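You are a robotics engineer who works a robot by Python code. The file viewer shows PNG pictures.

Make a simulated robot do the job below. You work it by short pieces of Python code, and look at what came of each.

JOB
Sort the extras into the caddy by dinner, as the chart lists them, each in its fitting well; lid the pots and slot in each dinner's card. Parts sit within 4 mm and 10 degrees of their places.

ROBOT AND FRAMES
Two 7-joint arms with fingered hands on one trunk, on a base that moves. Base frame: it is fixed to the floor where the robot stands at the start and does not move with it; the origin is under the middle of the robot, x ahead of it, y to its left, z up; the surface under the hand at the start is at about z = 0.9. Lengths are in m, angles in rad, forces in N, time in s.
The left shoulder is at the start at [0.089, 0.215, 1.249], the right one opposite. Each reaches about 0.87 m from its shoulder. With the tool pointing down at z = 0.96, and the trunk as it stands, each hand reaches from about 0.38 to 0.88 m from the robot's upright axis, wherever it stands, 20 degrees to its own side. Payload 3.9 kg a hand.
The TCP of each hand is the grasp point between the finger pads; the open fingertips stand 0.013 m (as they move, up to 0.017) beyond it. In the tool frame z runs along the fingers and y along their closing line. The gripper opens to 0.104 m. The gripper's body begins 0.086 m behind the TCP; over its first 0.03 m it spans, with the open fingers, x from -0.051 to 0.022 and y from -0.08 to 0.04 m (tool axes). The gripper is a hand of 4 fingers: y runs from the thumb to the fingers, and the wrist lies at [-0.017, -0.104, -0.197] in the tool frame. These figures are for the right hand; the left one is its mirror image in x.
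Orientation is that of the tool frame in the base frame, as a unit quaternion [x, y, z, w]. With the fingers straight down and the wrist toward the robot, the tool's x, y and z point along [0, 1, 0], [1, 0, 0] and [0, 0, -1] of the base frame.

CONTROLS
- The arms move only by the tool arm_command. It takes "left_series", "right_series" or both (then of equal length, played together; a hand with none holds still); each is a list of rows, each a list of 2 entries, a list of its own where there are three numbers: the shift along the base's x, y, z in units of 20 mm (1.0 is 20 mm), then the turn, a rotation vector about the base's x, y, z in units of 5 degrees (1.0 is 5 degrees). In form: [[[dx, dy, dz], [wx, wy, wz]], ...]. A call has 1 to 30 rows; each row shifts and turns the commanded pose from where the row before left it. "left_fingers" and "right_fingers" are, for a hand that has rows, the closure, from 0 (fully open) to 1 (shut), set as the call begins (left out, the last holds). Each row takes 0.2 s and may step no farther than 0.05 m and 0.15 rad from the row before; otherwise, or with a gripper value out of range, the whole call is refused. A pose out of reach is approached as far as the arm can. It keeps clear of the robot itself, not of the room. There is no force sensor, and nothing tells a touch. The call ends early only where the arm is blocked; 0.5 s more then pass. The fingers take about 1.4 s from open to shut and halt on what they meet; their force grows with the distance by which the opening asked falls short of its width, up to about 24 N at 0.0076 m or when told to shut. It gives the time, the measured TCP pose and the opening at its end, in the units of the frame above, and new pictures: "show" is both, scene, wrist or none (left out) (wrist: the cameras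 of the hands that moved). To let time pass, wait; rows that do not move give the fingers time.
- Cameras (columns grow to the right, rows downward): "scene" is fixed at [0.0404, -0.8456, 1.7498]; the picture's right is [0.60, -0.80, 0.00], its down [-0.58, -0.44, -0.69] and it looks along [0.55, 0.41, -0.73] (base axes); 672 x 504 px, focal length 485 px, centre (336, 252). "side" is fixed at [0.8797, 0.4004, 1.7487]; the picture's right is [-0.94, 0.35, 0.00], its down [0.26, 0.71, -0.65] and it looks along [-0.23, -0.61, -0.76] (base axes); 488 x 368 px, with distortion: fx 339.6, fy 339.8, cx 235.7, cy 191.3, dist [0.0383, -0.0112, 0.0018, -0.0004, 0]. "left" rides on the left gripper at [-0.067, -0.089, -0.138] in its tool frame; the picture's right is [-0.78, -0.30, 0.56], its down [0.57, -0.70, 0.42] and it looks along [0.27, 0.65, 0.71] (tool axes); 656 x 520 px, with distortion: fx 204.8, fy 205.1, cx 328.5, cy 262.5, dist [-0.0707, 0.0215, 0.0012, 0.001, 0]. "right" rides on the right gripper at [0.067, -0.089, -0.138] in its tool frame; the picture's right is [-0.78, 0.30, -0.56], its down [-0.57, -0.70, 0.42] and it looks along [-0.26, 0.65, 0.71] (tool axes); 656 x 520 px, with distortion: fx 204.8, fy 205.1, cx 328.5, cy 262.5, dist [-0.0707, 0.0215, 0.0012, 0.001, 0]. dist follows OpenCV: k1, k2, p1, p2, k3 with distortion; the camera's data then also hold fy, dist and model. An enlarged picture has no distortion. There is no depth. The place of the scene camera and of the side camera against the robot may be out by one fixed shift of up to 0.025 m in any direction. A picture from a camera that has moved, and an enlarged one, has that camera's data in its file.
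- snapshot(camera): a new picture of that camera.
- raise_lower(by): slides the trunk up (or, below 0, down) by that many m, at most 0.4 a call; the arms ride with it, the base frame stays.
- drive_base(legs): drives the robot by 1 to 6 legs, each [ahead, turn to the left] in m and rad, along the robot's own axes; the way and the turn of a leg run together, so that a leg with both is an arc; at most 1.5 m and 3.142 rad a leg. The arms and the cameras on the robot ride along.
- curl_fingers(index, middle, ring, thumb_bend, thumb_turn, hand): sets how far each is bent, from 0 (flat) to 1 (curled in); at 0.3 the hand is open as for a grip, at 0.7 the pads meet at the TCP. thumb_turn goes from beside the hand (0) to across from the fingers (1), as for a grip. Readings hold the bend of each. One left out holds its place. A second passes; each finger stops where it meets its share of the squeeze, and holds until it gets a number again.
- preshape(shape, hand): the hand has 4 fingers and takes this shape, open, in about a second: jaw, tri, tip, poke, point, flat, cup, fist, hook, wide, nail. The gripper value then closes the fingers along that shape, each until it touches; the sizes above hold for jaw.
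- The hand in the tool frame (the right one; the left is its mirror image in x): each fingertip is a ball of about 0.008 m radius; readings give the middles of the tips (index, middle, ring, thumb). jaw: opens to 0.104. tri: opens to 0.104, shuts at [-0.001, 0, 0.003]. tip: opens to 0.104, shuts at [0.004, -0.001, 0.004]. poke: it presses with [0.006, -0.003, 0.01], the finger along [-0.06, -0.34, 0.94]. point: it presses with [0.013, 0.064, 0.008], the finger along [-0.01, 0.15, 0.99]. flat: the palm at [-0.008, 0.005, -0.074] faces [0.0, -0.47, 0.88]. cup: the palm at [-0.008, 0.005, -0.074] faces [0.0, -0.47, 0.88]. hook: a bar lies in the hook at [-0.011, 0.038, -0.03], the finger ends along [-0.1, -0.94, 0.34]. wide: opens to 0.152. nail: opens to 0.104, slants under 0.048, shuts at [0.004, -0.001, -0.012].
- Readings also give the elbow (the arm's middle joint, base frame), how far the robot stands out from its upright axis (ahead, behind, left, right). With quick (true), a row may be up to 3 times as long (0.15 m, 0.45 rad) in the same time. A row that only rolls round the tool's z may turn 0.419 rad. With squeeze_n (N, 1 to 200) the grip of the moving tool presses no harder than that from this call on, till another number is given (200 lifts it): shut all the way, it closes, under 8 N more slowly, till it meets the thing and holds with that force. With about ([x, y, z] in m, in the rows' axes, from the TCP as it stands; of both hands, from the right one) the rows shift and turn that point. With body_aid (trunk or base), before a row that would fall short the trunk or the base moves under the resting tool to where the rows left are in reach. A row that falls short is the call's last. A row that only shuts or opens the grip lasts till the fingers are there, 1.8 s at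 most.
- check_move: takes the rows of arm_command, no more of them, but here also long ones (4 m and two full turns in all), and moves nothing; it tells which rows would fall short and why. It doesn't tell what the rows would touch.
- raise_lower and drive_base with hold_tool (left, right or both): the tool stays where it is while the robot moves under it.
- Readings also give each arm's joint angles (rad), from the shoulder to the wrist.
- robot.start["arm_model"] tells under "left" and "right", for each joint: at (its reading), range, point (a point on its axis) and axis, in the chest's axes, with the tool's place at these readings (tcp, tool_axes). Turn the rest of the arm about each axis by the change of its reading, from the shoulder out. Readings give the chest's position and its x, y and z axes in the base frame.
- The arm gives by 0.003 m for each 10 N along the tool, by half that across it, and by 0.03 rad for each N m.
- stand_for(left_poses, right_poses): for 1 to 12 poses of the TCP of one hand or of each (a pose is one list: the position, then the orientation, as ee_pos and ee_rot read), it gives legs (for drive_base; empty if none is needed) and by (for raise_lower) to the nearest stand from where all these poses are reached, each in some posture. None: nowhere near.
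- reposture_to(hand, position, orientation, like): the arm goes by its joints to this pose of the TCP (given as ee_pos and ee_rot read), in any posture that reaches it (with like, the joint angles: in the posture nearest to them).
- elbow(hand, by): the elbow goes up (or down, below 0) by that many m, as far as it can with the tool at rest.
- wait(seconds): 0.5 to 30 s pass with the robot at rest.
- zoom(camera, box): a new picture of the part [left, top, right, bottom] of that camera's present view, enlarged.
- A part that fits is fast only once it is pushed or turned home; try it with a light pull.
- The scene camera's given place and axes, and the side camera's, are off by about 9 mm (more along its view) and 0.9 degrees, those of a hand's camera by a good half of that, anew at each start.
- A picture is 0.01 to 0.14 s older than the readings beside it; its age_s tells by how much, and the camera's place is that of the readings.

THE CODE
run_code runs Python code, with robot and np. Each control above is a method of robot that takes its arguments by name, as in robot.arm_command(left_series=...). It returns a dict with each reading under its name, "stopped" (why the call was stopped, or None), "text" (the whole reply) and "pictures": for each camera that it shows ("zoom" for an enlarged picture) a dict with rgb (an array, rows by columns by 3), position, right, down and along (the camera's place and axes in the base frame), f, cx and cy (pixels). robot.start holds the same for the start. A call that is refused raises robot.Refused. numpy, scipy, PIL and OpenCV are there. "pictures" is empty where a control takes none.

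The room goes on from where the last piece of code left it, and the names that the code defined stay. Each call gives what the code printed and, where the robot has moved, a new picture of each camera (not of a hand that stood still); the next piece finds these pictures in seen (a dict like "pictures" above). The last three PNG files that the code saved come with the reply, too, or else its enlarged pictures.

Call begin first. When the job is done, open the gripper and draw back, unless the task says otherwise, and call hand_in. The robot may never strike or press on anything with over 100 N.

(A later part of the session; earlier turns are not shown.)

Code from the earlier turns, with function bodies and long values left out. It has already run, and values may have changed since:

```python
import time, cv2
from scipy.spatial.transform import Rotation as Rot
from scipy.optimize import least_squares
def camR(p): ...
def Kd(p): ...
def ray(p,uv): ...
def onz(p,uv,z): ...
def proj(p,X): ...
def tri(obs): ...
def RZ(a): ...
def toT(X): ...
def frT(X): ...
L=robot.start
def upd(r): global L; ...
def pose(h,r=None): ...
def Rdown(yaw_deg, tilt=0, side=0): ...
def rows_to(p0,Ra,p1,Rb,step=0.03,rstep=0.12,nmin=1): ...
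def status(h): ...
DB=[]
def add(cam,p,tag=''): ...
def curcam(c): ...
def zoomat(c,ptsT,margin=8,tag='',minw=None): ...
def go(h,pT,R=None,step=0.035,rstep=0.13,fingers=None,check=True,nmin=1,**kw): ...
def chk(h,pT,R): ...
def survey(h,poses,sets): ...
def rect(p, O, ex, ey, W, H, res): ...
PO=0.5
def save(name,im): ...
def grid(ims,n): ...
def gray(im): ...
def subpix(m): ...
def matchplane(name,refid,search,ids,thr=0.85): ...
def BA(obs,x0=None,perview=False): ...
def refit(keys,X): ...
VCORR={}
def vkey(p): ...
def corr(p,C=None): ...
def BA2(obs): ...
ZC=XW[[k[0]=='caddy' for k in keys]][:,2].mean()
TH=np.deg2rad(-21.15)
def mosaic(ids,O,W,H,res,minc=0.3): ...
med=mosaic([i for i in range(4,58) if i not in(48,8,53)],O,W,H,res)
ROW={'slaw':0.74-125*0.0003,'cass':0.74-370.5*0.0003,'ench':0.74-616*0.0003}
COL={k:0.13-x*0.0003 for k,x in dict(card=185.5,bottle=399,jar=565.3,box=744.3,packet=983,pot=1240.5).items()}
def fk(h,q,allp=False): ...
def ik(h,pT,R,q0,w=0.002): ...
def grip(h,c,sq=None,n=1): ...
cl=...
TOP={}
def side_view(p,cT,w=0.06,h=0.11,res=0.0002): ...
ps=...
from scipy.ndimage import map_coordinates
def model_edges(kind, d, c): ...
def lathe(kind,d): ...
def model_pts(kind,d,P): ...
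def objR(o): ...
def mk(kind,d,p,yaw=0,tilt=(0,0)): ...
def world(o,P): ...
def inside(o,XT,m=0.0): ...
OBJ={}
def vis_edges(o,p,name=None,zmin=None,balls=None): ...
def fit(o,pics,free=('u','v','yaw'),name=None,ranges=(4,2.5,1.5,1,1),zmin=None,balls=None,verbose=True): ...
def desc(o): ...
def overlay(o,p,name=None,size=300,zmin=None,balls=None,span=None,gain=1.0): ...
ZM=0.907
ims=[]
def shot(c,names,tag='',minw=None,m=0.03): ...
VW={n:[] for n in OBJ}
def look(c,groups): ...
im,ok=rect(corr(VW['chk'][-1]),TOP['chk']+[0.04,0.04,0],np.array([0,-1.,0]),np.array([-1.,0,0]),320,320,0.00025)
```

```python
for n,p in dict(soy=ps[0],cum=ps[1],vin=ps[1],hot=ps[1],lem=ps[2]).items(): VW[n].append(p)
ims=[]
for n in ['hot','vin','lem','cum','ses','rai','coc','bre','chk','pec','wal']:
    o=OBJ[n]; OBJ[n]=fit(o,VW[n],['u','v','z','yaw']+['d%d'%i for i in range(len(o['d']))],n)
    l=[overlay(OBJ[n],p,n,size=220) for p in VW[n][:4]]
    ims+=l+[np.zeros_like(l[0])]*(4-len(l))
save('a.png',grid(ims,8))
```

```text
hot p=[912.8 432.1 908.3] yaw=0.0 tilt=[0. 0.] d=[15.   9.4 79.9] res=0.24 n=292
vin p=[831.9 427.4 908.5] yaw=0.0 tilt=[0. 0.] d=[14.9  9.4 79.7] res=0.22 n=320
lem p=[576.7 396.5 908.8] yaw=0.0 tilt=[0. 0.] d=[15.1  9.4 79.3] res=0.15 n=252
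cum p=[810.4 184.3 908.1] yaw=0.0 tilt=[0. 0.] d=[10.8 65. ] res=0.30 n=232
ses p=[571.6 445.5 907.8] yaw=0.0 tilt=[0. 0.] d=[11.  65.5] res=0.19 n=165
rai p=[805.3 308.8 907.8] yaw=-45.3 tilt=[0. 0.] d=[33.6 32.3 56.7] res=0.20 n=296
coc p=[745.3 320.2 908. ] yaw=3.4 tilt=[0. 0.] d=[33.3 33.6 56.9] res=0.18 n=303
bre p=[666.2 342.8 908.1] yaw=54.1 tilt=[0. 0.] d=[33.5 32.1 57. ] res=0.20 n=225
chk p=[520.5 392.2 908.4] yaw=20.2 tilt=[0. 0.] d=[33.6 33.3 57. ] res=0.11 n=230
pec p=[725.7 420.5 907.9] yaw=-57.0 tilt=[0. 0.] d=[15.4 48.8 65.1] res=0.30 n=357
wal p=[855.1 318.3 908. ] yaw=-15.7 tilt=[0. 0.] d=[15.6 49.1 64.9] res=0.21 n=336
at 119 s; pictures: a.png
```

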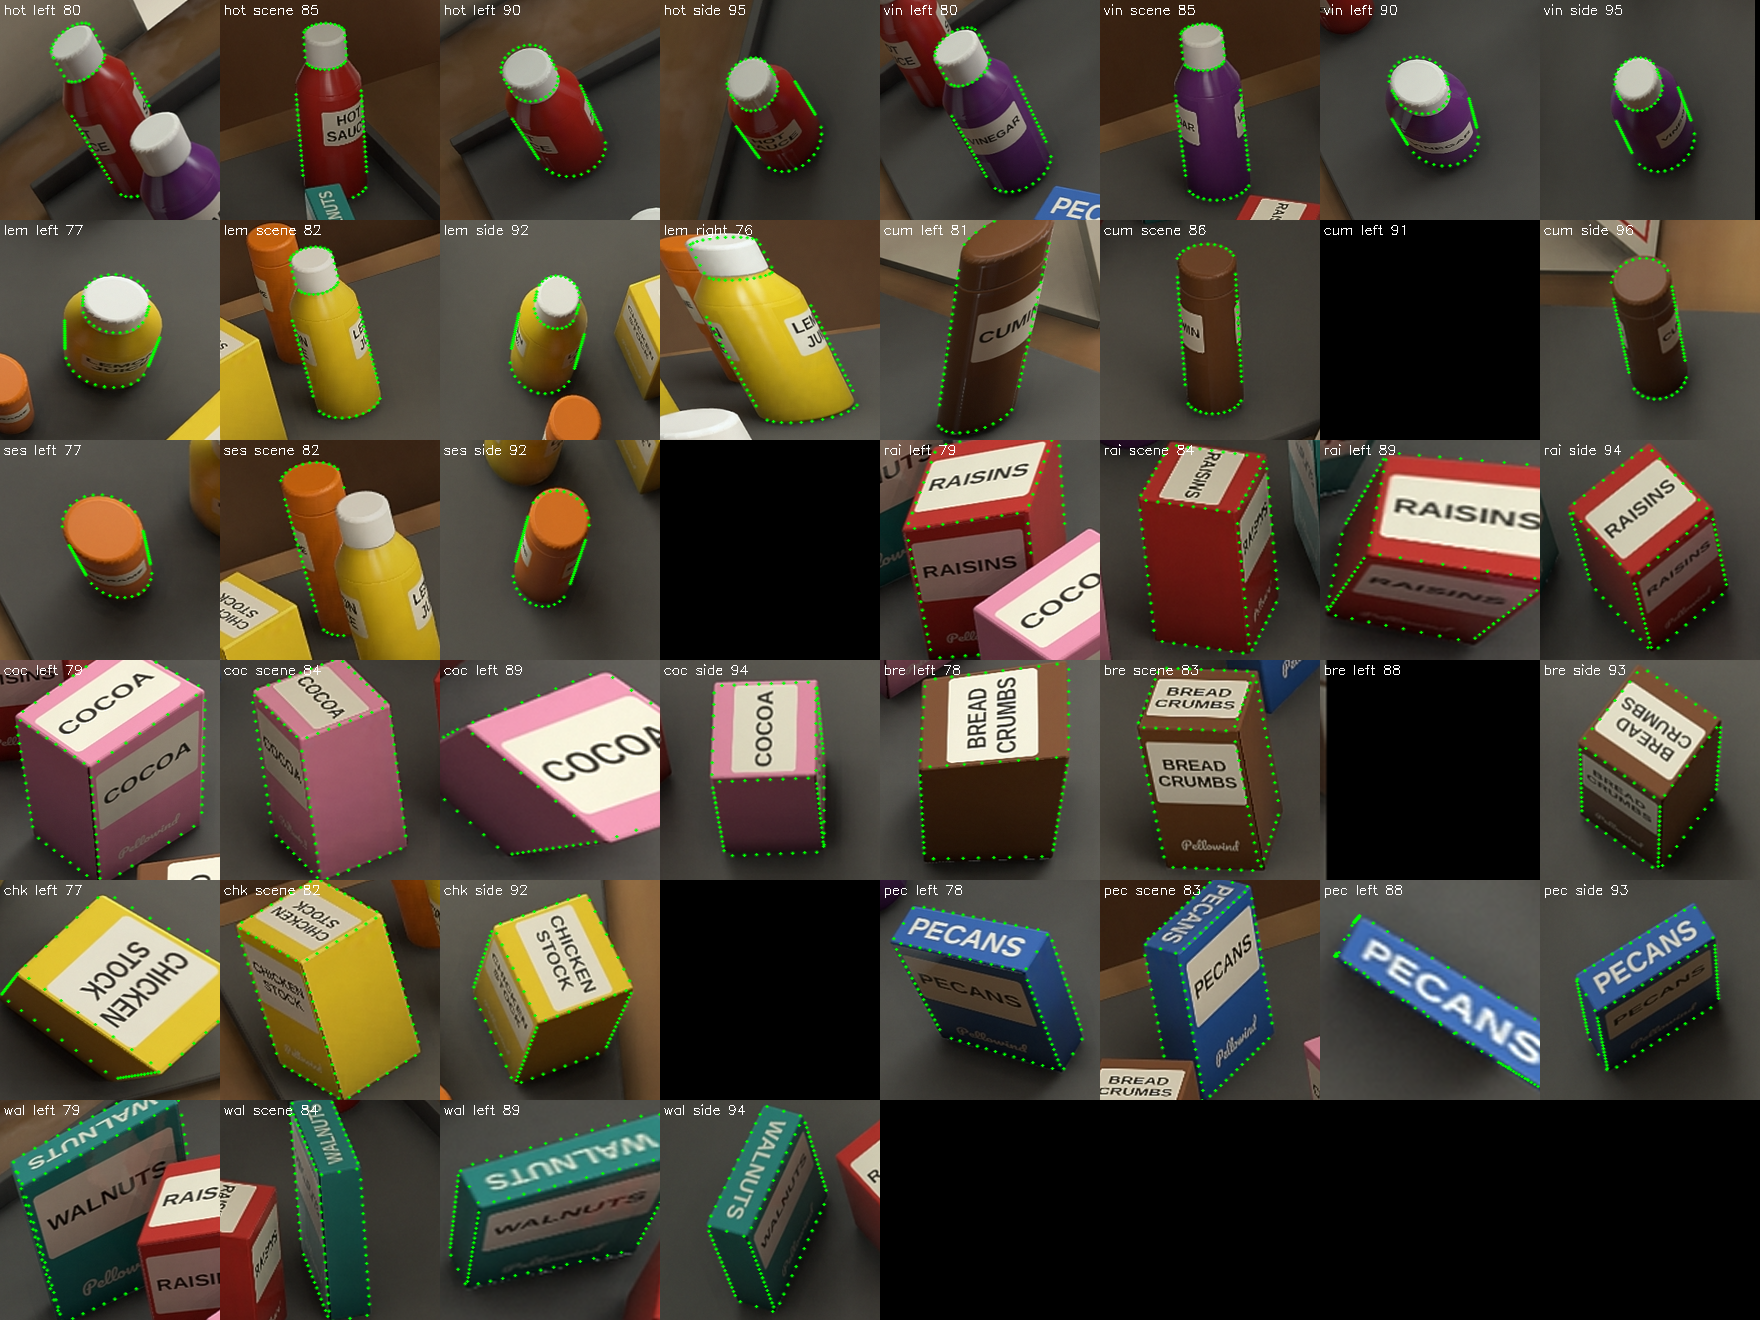

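```python
ZM=0.908
DIM={'bottle':[0.015,0.0094,0.08],'jar':[0.011,0.0655],'cube':[0.0336,0.0336,0.057],'packet':[0.0156,0.0492,0.065]}
TYP=dict(hot='bottle',vin='bottle',lem='bottle',soy='bottle',cum='jar',ses='jar',rai='cube',coc='cube',bre='cube',chk='cube',pec='packet',wal='packet')
for n in TYP:
    OBJ[n]['d']=np.array(DIM[TYP[n]]); OBJ[n]['p'][2]=ZM; OBJ[n]=fit(OBJ[n],VW[n],['u','v','yaw'],n,ranges=(2,1,1))
HOME={n:dict(o) for n,o in OBJ.items()}
def hand_balls(h,pT,R,w):
    sx=1 if h=='left' else -1; k=(w*1000-23)/23.; B=[]
    def chain(l):
        for (a,ra),(b,rb) in zip(l,l[1:]):
            for s in(0,.33,.66): B.append((np.array(a)*(1-s)+np.array(b)*s,ra*(1-s)+rb*s))
    for x0,x1 in((-8-2*k,-14),(11,10)):
        chain([((x0,19+12*k,4),8.5),((x0-1,31+11.5*k,-6),9),((x1,40+7.5*k,-32),10),((x1,32,-78),11)])
    chain([((0,-19-12*k,3),8.5),((0,-29-11.5*k,-14.5),10),((-3,-38-5*k,-48),12),((-10,-27,-92),16)])
    chain([((33,23,-78),10),((32,23,-37),9.5),((31,-2,-39),9),((30,-7,-54),8),((30,-7,-55),8)])
    Rt=RZ(TH).T@R
    return [(np.array(pT)+Rt@(c*[sx,1,1]/1000),r/1000) for c,r in B]
def sdist(o,X):
    Y=(X-o['p'])@objR(o); d=o['d']; dz=np.maximum(Y[:,2]-d[-1],-Y[:,2])
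    if o['kind']=='box': q=np.c_[abs(Y[:,0])-d[0]/2,abs(Y[:,1])-d[1]/2,dz]
    else: q=np.c_[np.hypot(Y[:,0],Y[:,1])-(d[1] if o['kind']=='pot' else d[0]),dz]
    return np.linalg.norm(np.maximum(q,0),axis=1)+np.minimum(q.max(1),0)
def clearance(h,pT,R,w,skip=()):
    B=hand_balls(h,pT,R,w); C=np.array([b[0] for b in B]); r=np.array([b[1] for b in B])
    C=np.concatenate([C+[0,0,dz] for dz in(0,0.01,0.02,0.03)]); r=np.tile(r,4)
    return sorted([(round(float((sdist(o,C)-r).min()*1000),1),n) for n,o in OBJ.items() if n not in skip])[:2]
for n in TYP:
    if n in('soy','coc'): continue
    o=OBJ[n]; z=ZM+o['d'][-1]-(0.004 if TYP[n]=='bottle' else 0.009); w={'bottle':0.03,'jar':0.034,'cube':0.046,'packet':0.03}[TYP[n]]
    ys=[np.rad2deg(o['yaw'])] if o['kind']=='box' else [-30,0,30,60]
    if TYP[n]=='cube': ys+=[ys[0]+90,ys[0]-90]
    print(n,[(round(y),clearance('left',[*o['p'][:2],z],Rdown(y),w,[n])[0]) for y in ys])
# well depth: flatten a view on the far wall of the wells
ims=[]
for i,(row,col,hw) in [(7,('ench','box',0.0176)),(21,('ench','packet',0.0087)),(22,('ench','box',0.0176)),(46,('ench','box',0.0176))]:
    im,ok=rect(corr(DB[i]),np.array([ROW[row]+hw,COL[col]+0.035,ZC+0.005]),np.array([0,-1.,0]),np.array([0,0,-1.]),350,225,0.0002)
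    im=np.clip(im*2.5,0,255).astype(np.uint8)
    for k in range(25,225,25): im[k,::6]=(0,255,0)
    ims.append(im)
save('a.png',cv2.resize(grid(ims,2),None,fx=2,fy=2))
```

```text
hot p=[912.8 432.1 908. ] yaw=0.0 tilt=[0. 0.] d=[15.   9.4 80. ] res=0.25 n=292
vin p=[831.9 427.4 908. ] yaw=0.0 tilt=[0. 0.] d=[15.   9.4 80. ] res=0.26 n=316
lem p=[576.7 396.5 908. ] yaw=0.0 tilt=[0. 0.] d=[15.   9.4 80. ] res=0.22 n=264
soy p=[542.1 216.  908. ] yaw=0.0 tilt=[0. 0.] d=[15.   9.4 80. ] res=0.37 n=111
cum p=[810.5 184.2 908. ] yaw=0.0 tilt=[0. 0.] d=[11.  65.5] res=0.31 n=236
ses p=[571.6 445.5 908. ] yaw=0.0 tilt=[0. 0.] d=[11.  65.5] res=0.18 n=158
rai p=[805.  308.4 908. ] yaw=-45.2 tilt=[0. 0.] d=[33.6 33.6 57. ] res=0.30 n=300
coc p=[745.3 320.2 908. ] yaw=3.3 tilt=[0. 0.] d=[33.6 33.6 57. ] res=0.18 n=300
bre p=[666.7 342.6 908. ] yaw=54.7 tilt=[0. 0.] d=[33.6 33.6 57. ] res=0.19 n=232
chk p=[520.5 392.1 908. ] yaw=20.2 tilt=[0. 0.] d=[33.6 33.6 57. ] res=0.24 n=225
pec p=[725.7 420.4 908. ] yaw=-56.8 tilt=[0. 0.] d=[15.6 49.2 65. ] res=0.32 n=350
wal p=[855.1 318.4 908. ] yaw=-15.6 tilt=[0. 0.] d=[15.6 49.2 65. ] res=0.26 n=332
hot [(-30, (33.1, 'vin')), (0, (25.3, 'vin')), (30, (30.4, 'vin')), (60, (44.8, 'vin'))]
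vin [(-30, (23.6, 'hot')), (0, (21.7, 'hot')), (30, (21.1, 'hot')), (60, (34.2, 'hot'))]
lem [(-30, (19.5, 'chk')), (0, (14.3, 'chk')), (30, (13.6, 'chk')), (60, (6.5, 'ses'))]
cum [(-30, (75.5, 'rai')), (0, (70.5, 'rai')), (30, (62.4, 'rai')), (60, (56.2, 'rai'))]
ses [(-30, (5.2, 'lem')), (0, (21.1, 'lem')), (30, (13.1, 'chk')), (60, (2.6, 'lem'))]
rai [(-45, (-1.9, 'wal')), (45, (-3.8, 'wal')), (-135, (7.8, 'coc'))]
bre [(55, (19.3, 'pec')), (145, (19.2, 'coc')), (-35, (11.1, 'coc'))]
chk [(20, (-15.9, 'lem')), (110, (32.7, 'lem')), (-70, (0.1, 'lem'))]
pec [(-57, (39.4, 'coc'))]
wal [(-16, (4.1, 'rai'))]
at 119 s; pictures: a.png
```

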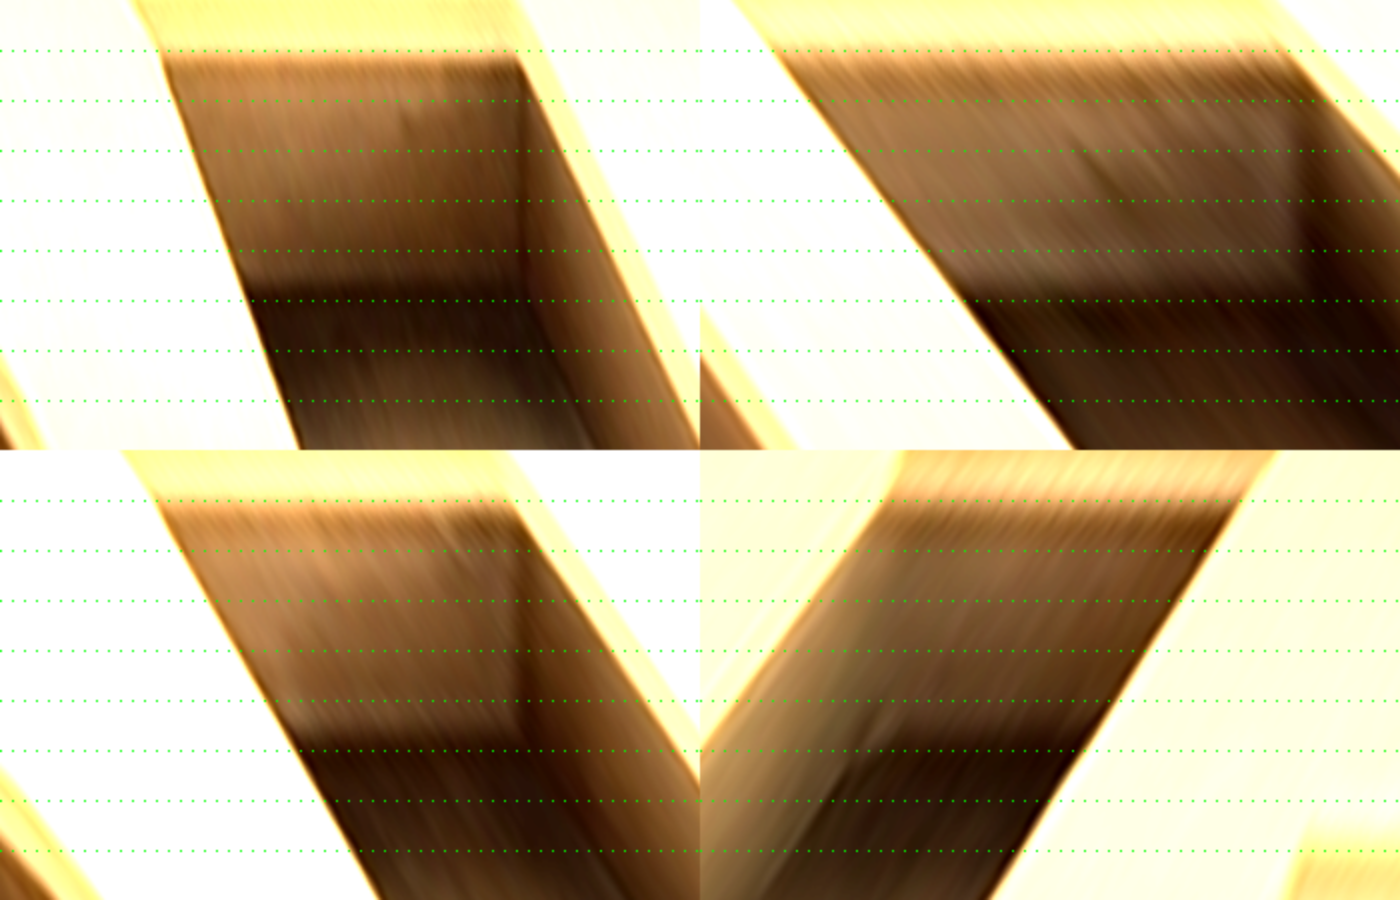

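```python
ZW=ZC-0.0243
def cw(w): return float(np.clip(1-w/0.1035,0,1))
def tcp(h): return toT(pose(h)[0])
def rest(s=0.5): return upd(robot.wait(seconds=s))
def settle(h,pT,R,tol=0.0008,n=3,v=False):
    for i in range(n):
        rest(); p,Ra=pose(h); e=np.array(pT)-toT(p); a=Rot.from_matrix(R@Ra.T).magnitude()
        if v: print('  err',(e*1000).round(1),round(np.rad2deg(a),2))
        if np.linalg.norm(e)<tol and a<0.006: return
        go(h,pT,R)
    rest()
def shift(h,dT,w=None,step=0.01,nmin=1,**kw):
    Rb=np.eye(3) if w is None else Rot.from_rotvec(frT(w)).as_matrix()
    rows=rows_to(np.zeros(3),np.eye(3),frT(dT),Rb,step,0.05,nmin)
    r=upd(robot.arm_command(**{h+'_series':rows},**kw))
    if r['stopped']: print('STOPPED',r['stopped'])
    return r
def tips(h): return (np.array(L[h+'_fingertips'])*1000).round(1).tolist()
def grasp_pose(h,n,yaw,dz,off=(0.001,0.0007)):
    o=OBJ[n]; R=Rdown(yaw); Rt=RZ(TH).T@R; sx=1 if h=='left' else -1
    return o['p']+[0,0,o['d'][-1]-dz]-Rt@[off[0]*sx,off[1],0],R
go('right',[0.56,-0.42,1.07],Rdown(35,20,30));status('right')
gp,gR=grasp_pose('left','cum',0,0.008)
go('left',[0.75,0.18,1.08],gR,fingers=cw(0.04));go('left',gp+[0,0,0.04],gR);settle('left',gp+[0,0,0.04],gR,v=True)
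go('left',gp,gR,step=0.012);settle('left',gp,gR,v=True);status('left');print(tips('left'))
ims=[overlay(OBJ['cum'],shot(c,['cum'],m=0.045),'cum',size=400,span=0.13) for c in('left','scene','side','right')]
save('a.png',grid(ims,4))
```

```text
right T [ 0.5603 -0.4159  1.0694] ypr [ 24.3 -17.   31.7] w 0.1033 q [-0.08  0.96  0.73  1.64  1.91 -1.63 -0.36] elb [ 0.19 -0.41  1.07]
  err [ 1.4 -1.   0. ] 0.26
  err [0.7 0.2 1.5] 0.26
  err [ 1.4  0.8 -2.3] 0.35
  err [ 0.2 -0.7  1.1] 0.12
  err [-0.6  0.3 -1.4] 0.12
  err [1.2 1.6 0.5] 0.35
left T [0.8106 0.1838 0.9662] ypr [ 0.1 -0.  -0.2] w 0.04 q [ 1.03  0.73 -1.03  1.53  0.7  -1.2   1.01] elb [0.43 0.42 1.14]
[[-8.6, 28.1, 4.2], [10.6, 27.3, 4.1], [30.0, -6.8, -53.4], [-0.8, -29.2, 3.7]]
at 132 s; pictures: scene, right, left, side, a.png
```

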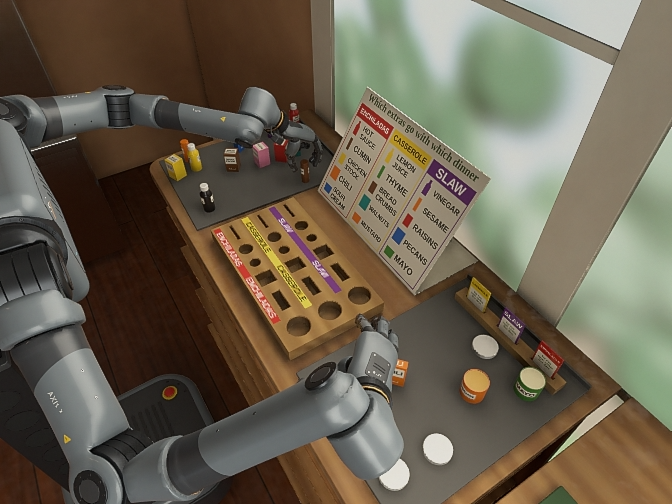

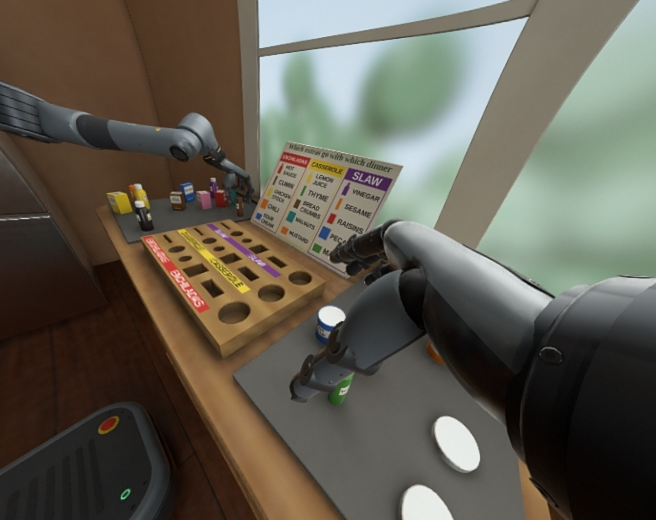

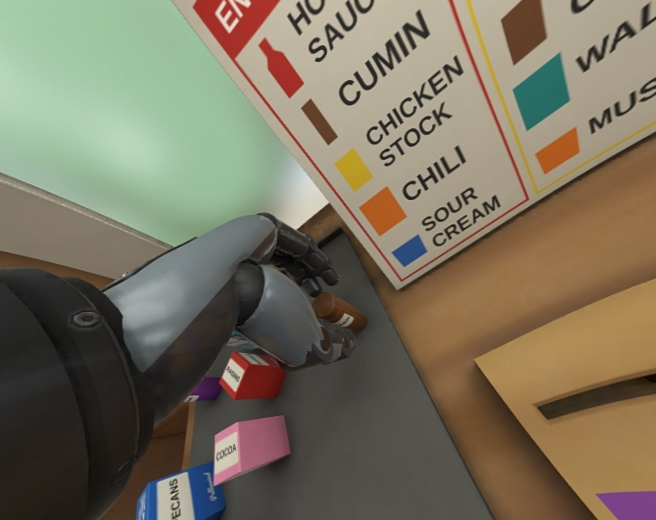

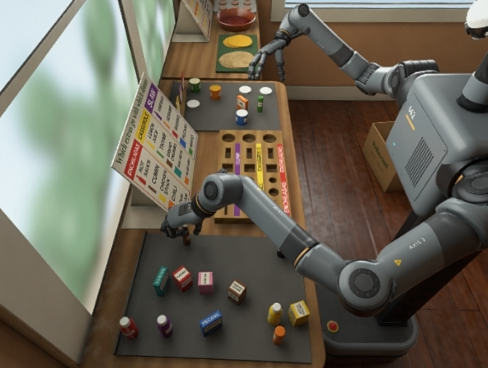

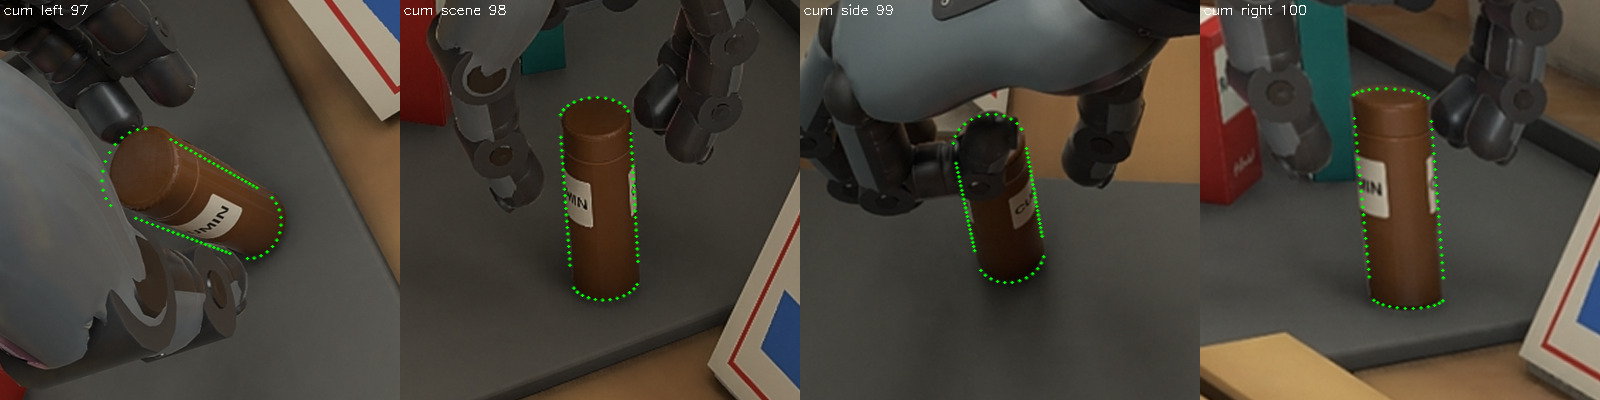

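```python
def measure(h,n,cams,free=('u','v','z','tx','ty','yaw'),ranges=(4,2.5,1.5,1,1),zmin=None,guess=None,m=0.04,show=True,span=0.11):
    o=guess or OBJ[n]
    pics=[shot(c,[o],m=m) for c in cams]
    balls=hand_balls(h,tcp(h),pose(h)[1],L[h+'_width']) if h else None
    o2=fit(o,pics,free,n,ranges,zmin,balls)
    if show: save('a.png',grid([overlay(o2,p,n,size=400,span=span,zmin=zmin,balls=balls) for p in pics],len(pics)))
    global LASTP; LASTP=pics
    return o2
HELD={}
def attach(h,n):
    p,R=pose(h); Rt=RZ(TH).T@R; o=OBJ[n]; HELD[h]=(n,Rt.T@(o['p']-toT(p)),Rt.T@objR(o))
def carried(h):
    n,t,Q=HELD[h]; p,R=pose(h); Rt=RZ(TH).T@R; Ro=Rt@Q; z=Ro[:,2]; ax=np.cross([0,0,1],z); s=np.linalg.norm(ax); tl=ax/(s+1e-12)*np.arctan2(s,z[2])
    Y=Rot.from_rotvec(-tl).as_matrix()@Ro
    OBJ[n]=mk(OBJ[n]['kind'],OBJ[n]['d'],toT(p)+Rt@t,np.arctan2(Y[1,0],Y[0,0]),tl[:2]); return OBJ[n]
grip('left',1.0,sq=7,n=1); rest(1.0); print(L['left_width'],tips('left'),L['left_bend']); status('left')
attach('left','cum')
shift('left',[0,0,0.015],step=0.005); rest(); carried('left'); print(L['left_width'],tips('left'));status('left'); print(desc(OBJ['cum']))
OBJ['cum']=measure('left','cum',['left','scene','side','right'])
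```

```text
0.0156 [[-8.2, 13.8, 3.7], [10.6, 14.2, 3.8], [30.6, -6.1, -62.8], [-0.5, -16.9, 3.0]] [0.66, 0.66, 1.0, 0.63, 1.0]
left T [0.8106 0.1837 0.9662] ypr [-0.  -0.  -0.2] w 0.0156 q [ 1.03  0.73 -1.03  1.53  0.7  -1.2   1.01] elb [0.43 0.42 1.14]
0.0156 [[-8.2, 13.8, 3.7], [10.6, 14.2, 3.8], [30.2, -4.8, -64.4], [-0.5, -16.9, 3.0]]
left T [0.8093 0.1838 0.9815] ypr [ 0.1 -0.  -0.2] w 0.0156 q [ 1.04  0.74 -1.01  1.55  0.72 -1.22  1.  ] elb [0.43 0.42 1.14]
p=[809.1 184.3 923.3] yaw=0.1 tilt=[0. 0.] d=[11.  65.5] res=0.00 n=0
cum p=[810.  184.  925.5] yaw=0.1 tilt=[-0.3 -1.2] d=[11.  65.5] res=0.24 n=175
at 136 s; pictures: scene, left, side, a.png
```

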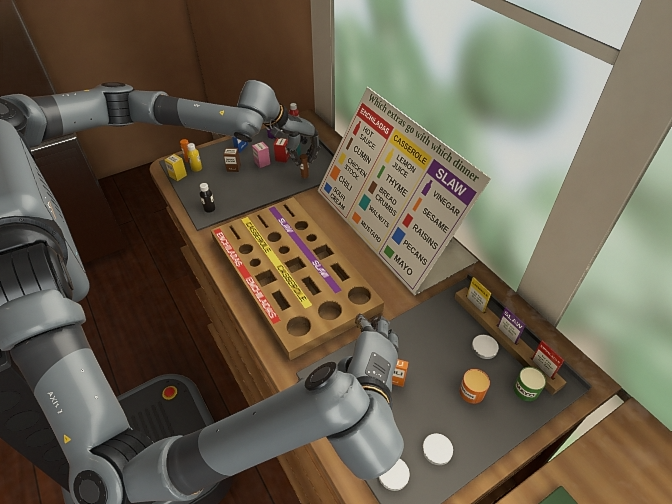

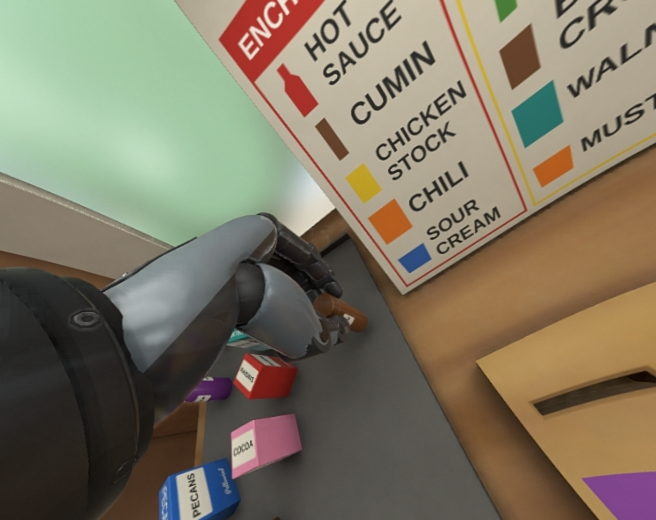

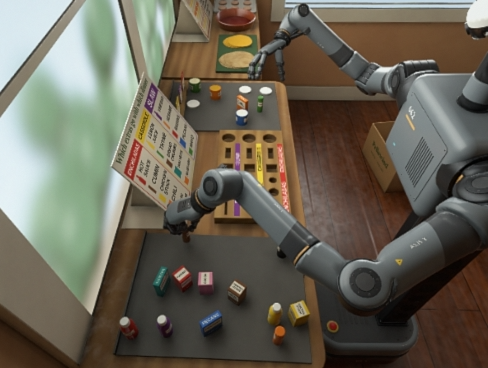

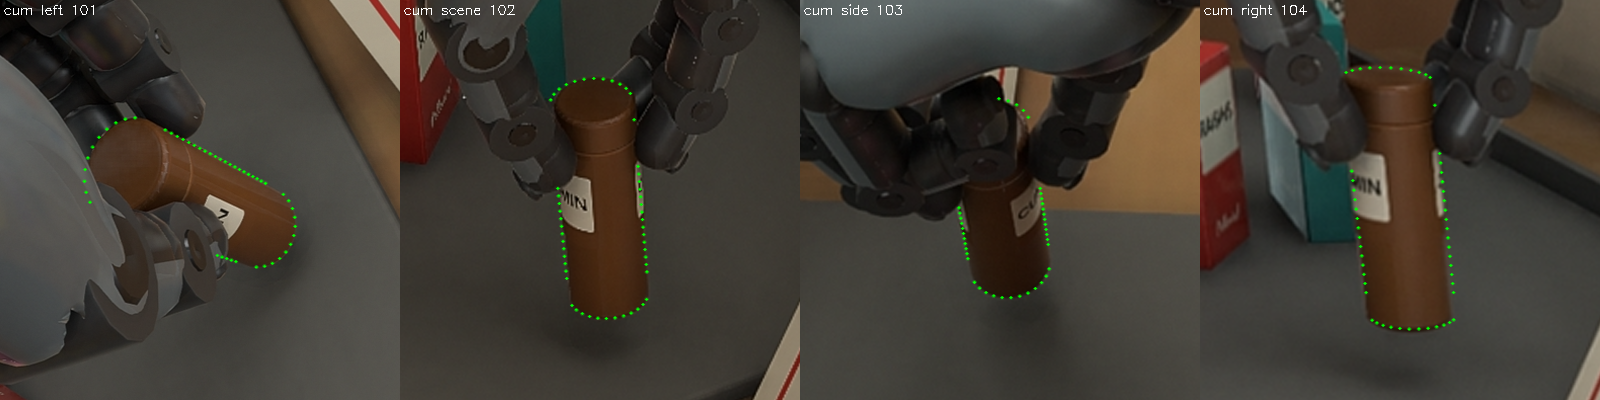

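```python
def tool_for(h,pT,yaw=None,hyaw=None):
    # tool pose that puts the held thing upright at pT (bottom centre); yaw: of the thing, or hyaw: of the hand
    n,t,Q=HELD[h]
    if yaw is not None: Rt=RZ(np.deg2rad(yaw))@Q.T
    else:
        Rt=RZ(TH).T@Rdown(hyaw); z=(Rt@Q)[:,2]; ax=np.cross(z,[0,0,1]); s=np.linalg.norm(ax)
        Rt=Rot.from_rotvec(ax/(s+1e-12)*np.arcsin(s)).as_matrix()@Rt
    return np.array(pT)-Rt@t,RZ(TH)@Rt
attach('left','cum')
shift('left',[0,0,0.08],step=0.025)
W=np.array([ROW['ench'],COL['jar'],ZC+0.005])
p,R=tool_for('left',W,hyaw=0)
print(chk('left',p,R)['text'])
go('left',[p[0],p[1],1.06],R);status('left');go('left',p,R,step=0.015);rest();status('left');carried('left');print(desc(OBJ['cum']))
OBJ['cum']=measure('left','cum',['left','scene','side','right']);print((OBJ['cum']['p']-W)*1000)
```

```text
every row is in reach
left fingertips at the last pose, as now bent (base frame): [[0.513, -0.251, 0.994], [0.52, -0.233, 0.994], [0.51, -0.209, 1.062], [0.487, -0.232, 0.997]]
left T [ 0.5542 -0.0392  1.0585] ypr [ 0.4  1.3 -0.1] w 0.0156 q [ 1.35  0.45 -1.21  2.12  0.83 -1.84  1.76] elb [0.48 0.32 1.19]
left T [ 0.5576 -0.041   0.9988] ypr [-0.3  1.1  0.5] w 0.0156 q [ 1.34  0.47 -1.38  2.09  0.75 -1.7   1.82] elb [0.48 0.33 1.19]
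p=[557.2 -40.1 942.8] yaw=-0.3 tilt=[ 0.3 -0.1] d=[11.  65.5] res=0.00 n=0
cum p=[555.8 -40.4 942. ] yaw=-0.3 tilt=[0.3 0.9] d=[11.  65.5] res=0.29 n=182
[ 0.6276 -0.7973  1.8143]
at 142 s; pictures: scene, left, side, a.png
```

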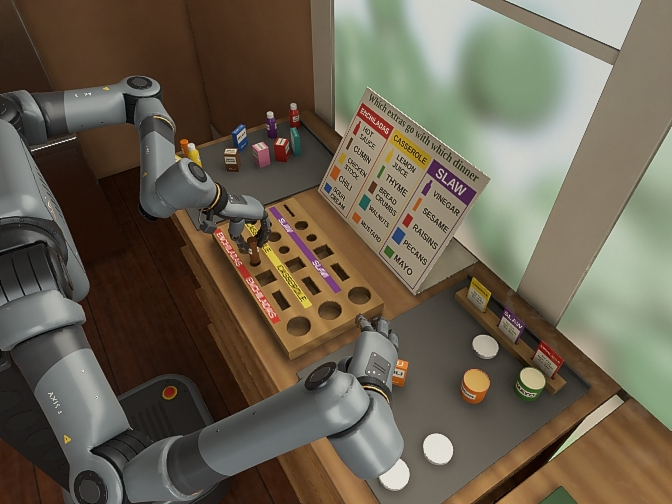

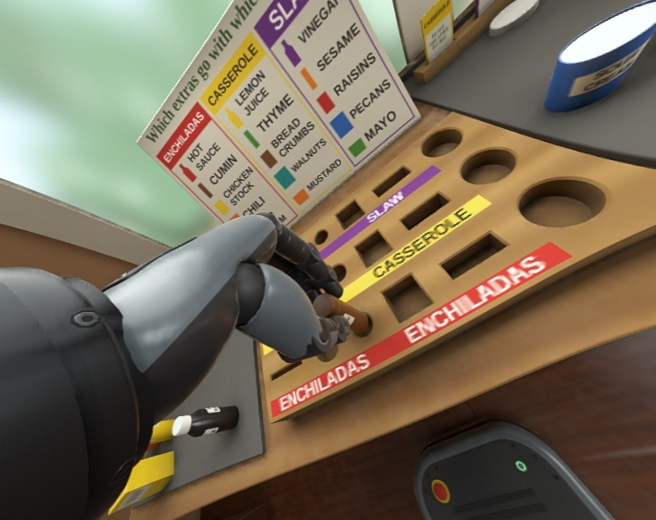

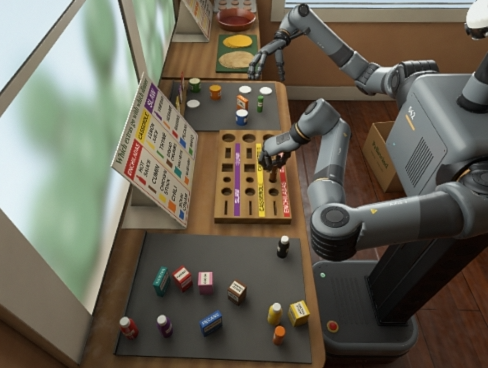

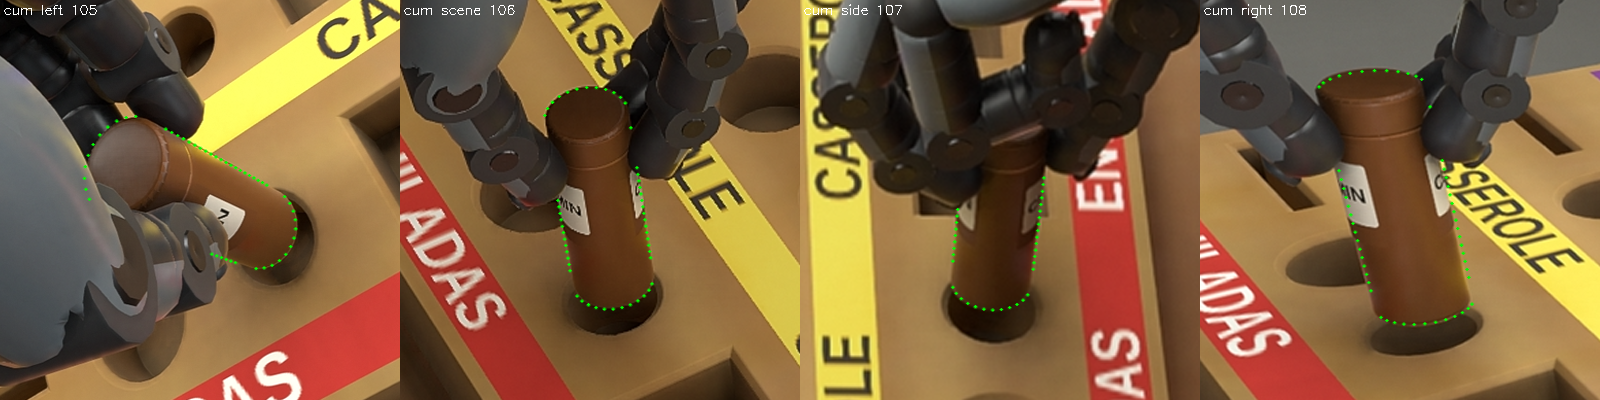

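```python
attach('left','cum'); e=OBJ['cum']['p']-W
shift('left',[-e[0],-e[1],-0.003]); shift('left',[0,0,-0.012],step=0.003); rest(); status('left'); carried('left'); print(desc(OBJ['cum']))
OBJ['cum']=measure('left','cum',['left','scene','side'],zmin=ZC+0.001); attach('left','cum')
dz=OBJ['cum']['p'][2]-ZW
if dz<0.019:
    shift('left',[0,0,-dz+0.0005],step=0.003); rest(); status('left'); carried('left'); print(desc(OBJ['cum']),tips('left'))
    OBJ['cum']=measure('left','cum',['left','scene','side','right'],zmin=ZC+0.001)
```

```text
left T [ 0.5565 -0.0396  0.9844] ypr [-0.3  1.1  0.5] w 0.015 q [ 1.32  0.46 -1.41  2.09  0.72 -1.69  1.83] elb [0.48 0.33 1.18]
p=[554.7 -39.  927.6] yaw=-0.3 tilt=[0.3 0.9] d=[11.  65.5] res=0.00 n=0
cum p=[555.4 -37.1 927.3] yaw=-0.3 tilt=[1.8 0.7] d=[11.  65.5] res=0.17 n=93
left T [ 0.5563 -0.0391  0.9683] ypr [-0.3  1.1  0.5] w 0.0149 q [ 1.3   0.46 -1.44  2.08  0.69 -1.67  1.84] elb [0.47 0.33 1.17]
p=[555.3 -36.6 911.2] yaw=-0.3 tilt=[1.8 0.7] d=[11.  65.5] res=0.00 n=0 [[-7.6, 12.5, 4.1], [10.6, 14.2, 3.8], [30.1, -4.2, -65.5], [-0.5, -16.9, 3.0]]
cum p=[553.5 -39.4 913.3] yaw=-0.3 tilt=[0.5 0.9] d=[11.  65.5] res=0.12 n=79
at 146 s; pictures: scene, left, side, a.png
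```

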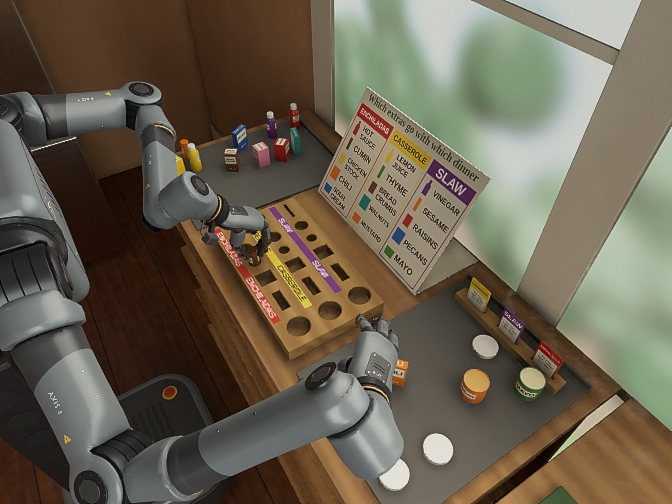

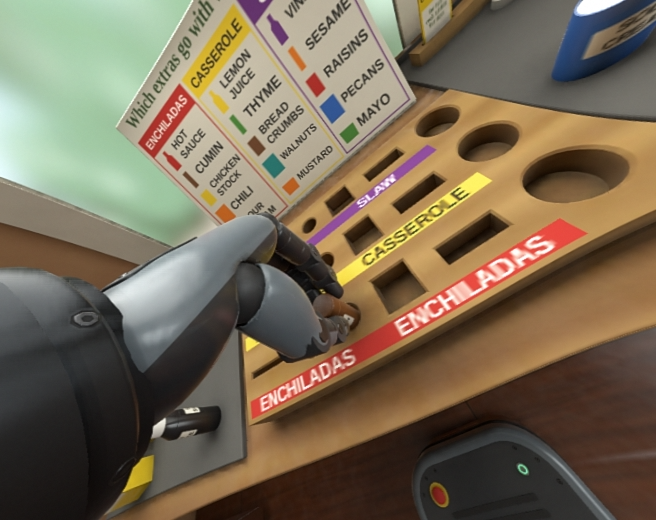

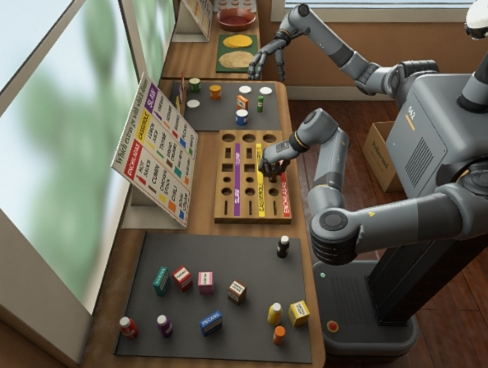

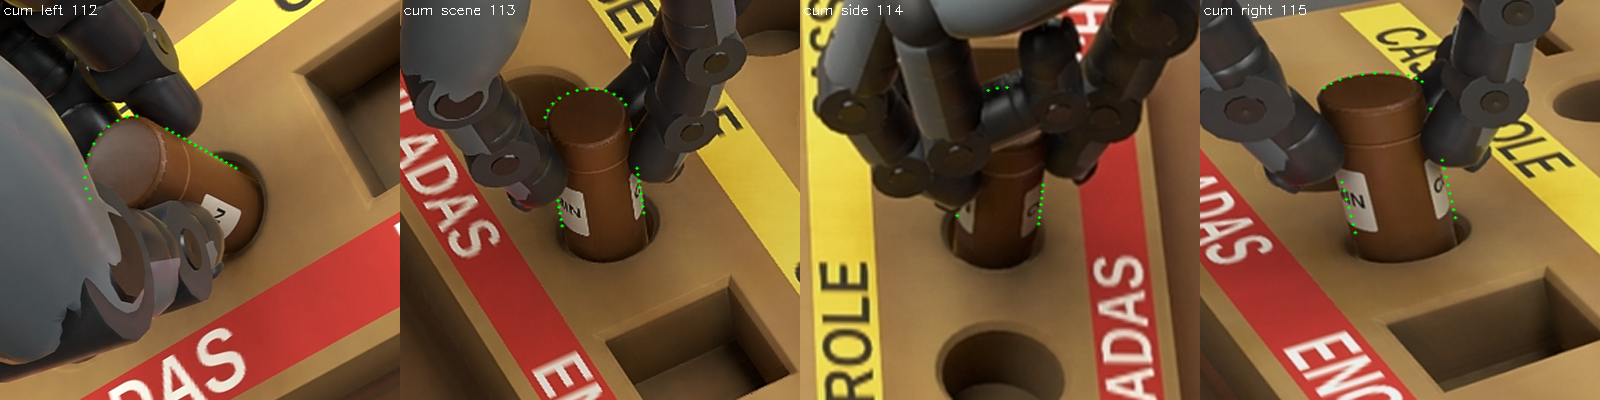

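```python
def release(h,w,up=0.05):
    grip(h,cw(w),n=2); rest(0.6); print('open',L[h+'_width'])
    if L[h+'_width']<w-0.005: rest(1.0); print('open',L[h+'_width'])
    shift(h,[0,0,0.02],step=0.007); shift(h,[0,0,up-0.02],step=0.02); rest(); HELD.pop(h,None)
def verify(n,row,col,cams,yaw=0):
    o=OBJ[n]; g=mk(o['kind'],o['d'],[ROW[row],COL[col],ZW],np.deg2rad(yaw)); OBJ[n]=g
    OBJ[n]=measure(None,n,cams,free=('u','v','z','yaw'),zmin=ZC+0.001); print(n,'offset mm',((OBJ[n]['p']-g['p'])*1000).round(1))
release('left',0.036,up=0.09)
verify('cum','ench','jar',['scene','side','right','left'])
```

```text
open 0.0365
cum p=[553.4 -40.7 912.7] yaw=0.0 tilt=[0. 0.] d=[11.  65.5] res=0.20 n=140
cum offset mm [-1.8 -1.1  1.8]
at 151 s; pictures: scene, left, side, a.png
```

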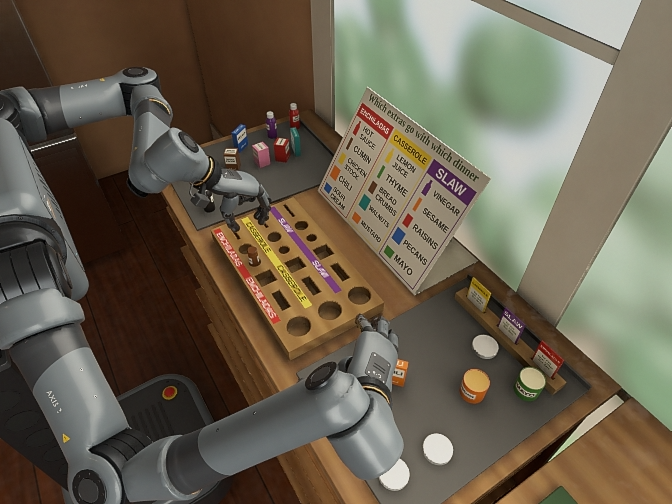

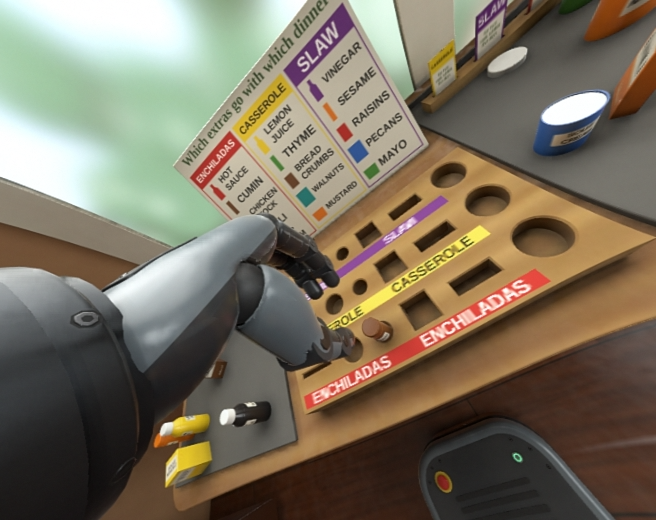

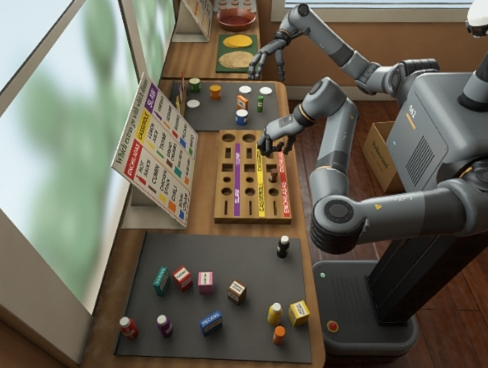

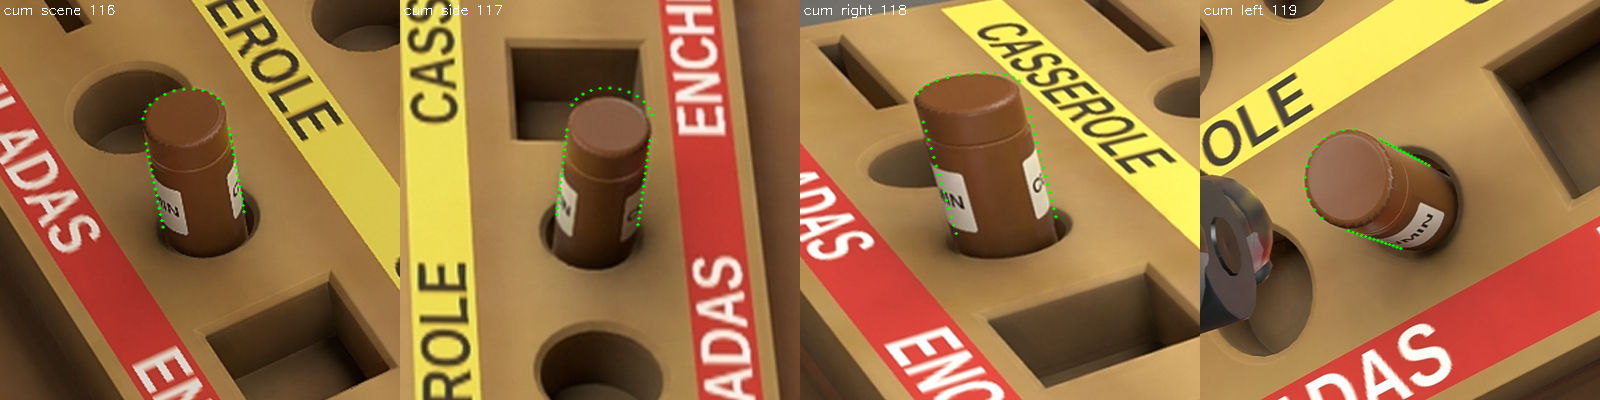

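```python
MO=np.array([0.74,0.13,ZC]); MRES=0.0003; MG=gray(med)
MPTS=[(x,y) for y,xs in((234,[90,270,330,390,830,890,950,1130]),(480,[90,180,260,340,420,500,730,810,890,970,1050,1130]),(726,[90,170,250,330,410,490,720,800,880,960,1040,1130])) for x in xs]
def cadmatch(p,search=14):
    q=corr(p); im,ok=rect(q,MO,np.array([0,-1.,0]),np.array([-1.,0,0]),1450,880,MRES); g=gray(im); hw,hh=40,34; out=[]
    for x,y in MPTS:
        x0,y0=x-hw-search,y-hh-search
        if x0<0 or not ok[y0:y+hh+search+1,x0:x+hw+search+1].all(): continue
        s=subpix(cv2.matchTemplate(g[y0:y+hh+search+1,x0:x+hw+search+1],MG[y-hh:y+hh+1,x-hw:x+hw+1],cv2.TM_CCOEFF_NORMED))
        if s and s[2]>0.88:
            X,Y=x0+s[0]+hw,y0+s[1]+hh; out.append((MO+[-y*MRES,-x*MRES,0],MO+[-Y*MRES,-X*MRES,0]))
    return np.array(out)
def register(p,apply=True):
    m=cadmatch(p)
    if len(m)<3: print('reg',p['cam'],'too few',len(m)); return
    d=np.median(m[:,1]-m[:,0],0)*1000; uv=proj(corr(p),frT(m[:,1])); k=vkey(p)
    if apply and p['cam'] in('left','right'):
        def f(x):
            VCORR[k]=x; e=(toT(onz(corr(p),uv,ZC))-m[:,0])[:,:2].ravel()/0.0003
            return np.r_[e/np.sqrt(np.sqrt(1+e*e)),x/np.array([.0006]*3+[.0012]*3)]
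        s=least_squares(f,np.zeros(6),x_scale=0.001); VCORR[k]=s.x
    print('reg',p['cam'],len(m),'seen shift',d[:2].round(2))
CAD=[[0.51,0.11,ZC],[0.73,0.11,ZC],[0.51,-0.22,ZC],[0.73,-0.22,ZC]]
for p in LASTP: register(p)
register(zoomat('right',CAD))
g=mk('jar',DIM['jar'],[ROW['ench'],COL['jar'],ZW]); o=fit(g,LASTP,('u','v','z'),'cum',ranges=(2,1.5,1,1),zmin=ZC+0.001); print((o['p']-g['p'])*1000); OBJ['cum']=o
save('a.png',grid([overlay(o,p,'cum',size=400,span=0.08,zmin=ZC) for p in LASTP],4))
```

```text
reg scene 19 seen shift [ 0.12 -0.18]
reg side 18 seen shift [-0.01  0.25]
reg right 22 seen shift [-0.86 -0.1 ]
reg left too few 2
reg right 32 seen shift [-0.03 -0.02]
cum p=[553.5 -40.7 912.5] yaw=0.0 tilt=[0. 0.] d=[11.  65.5] res=0.14 n=150
[-1.7411 -1.0682  1.5878]
at 151 s; pictures: a.png
```

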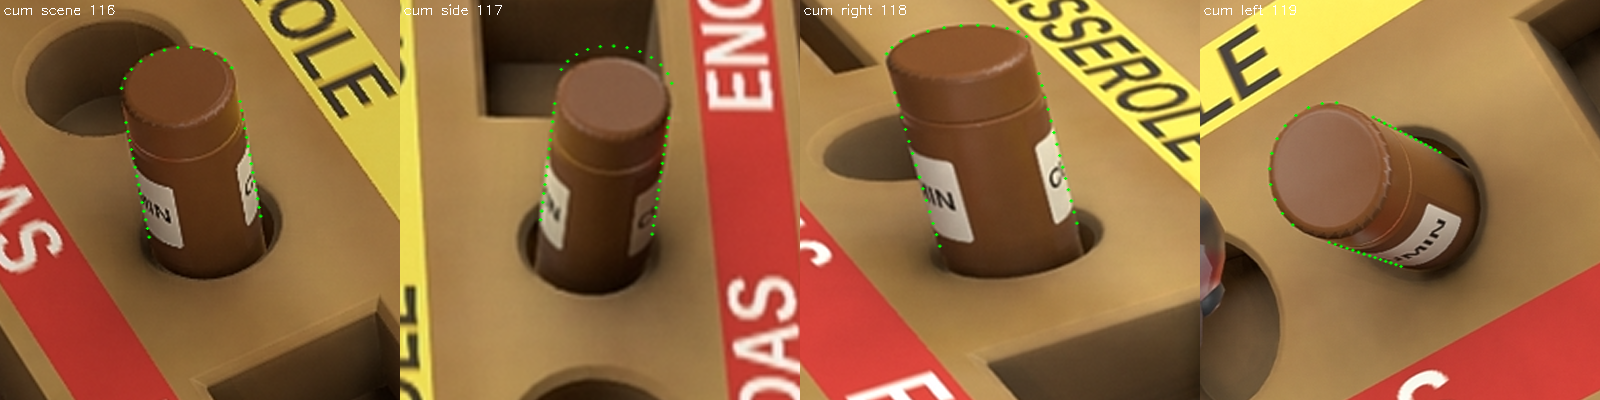

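```python
for sub in([0,1],[1,2],[0,1,2],[1,3]):
    o=fit(g,[LASTP[i] for i in sub],('u','v','z'),'cum',ranges=(2,1.5,1,1),zmin=ZC+0.001,verbose=False); print(sub,((o['p']-g['p'])*1000).round(1),o['res'])
o=fit(g,LASTP[:3],('u','v','z','tx','ty'),'cum',ranges=(2,1.5,1,1),zmin=ZC+0.001)
pl=zoomat('left',[[0.51,0.0,ZC],[0.66,0.0,ZC],[0.51,-0.2,ZC],[0.7,-0.2,ZC]]); register(pl); register(pl); print(VCORR[vkey(pl)]*1000)
save('a.png',grid([overlay(o,p,'cum',size=400,span=0.08,zmin=ZC) for p in LASTP],4))
```

```text
[0, 1] [-1.4  0.5  0.1] 0.1345075648684086
[1, 2] [-1.4  1.   0.5] 0.13715242227394198
[0, 1, 2] [-1.4  0.7  0.3] 0.15325171254472725
[1, 3] [-1.6 -0.9 -1.2] 0.17979810578926728
cum p=[554.8 -35.9 911.3] yaw=0.0 tilt=[ 3.2 -1.1] d=[11.  65.5] res=0.17 n=116
reg left 18 seen shift [ 0.3  -1.26]
reg left 18 seen shift [-0.01 -0.02]
[-0.5166  0.6706  0.3881 -0.9216 -0.7048  0.384 ]
at 151 s; pictures: a.png
```

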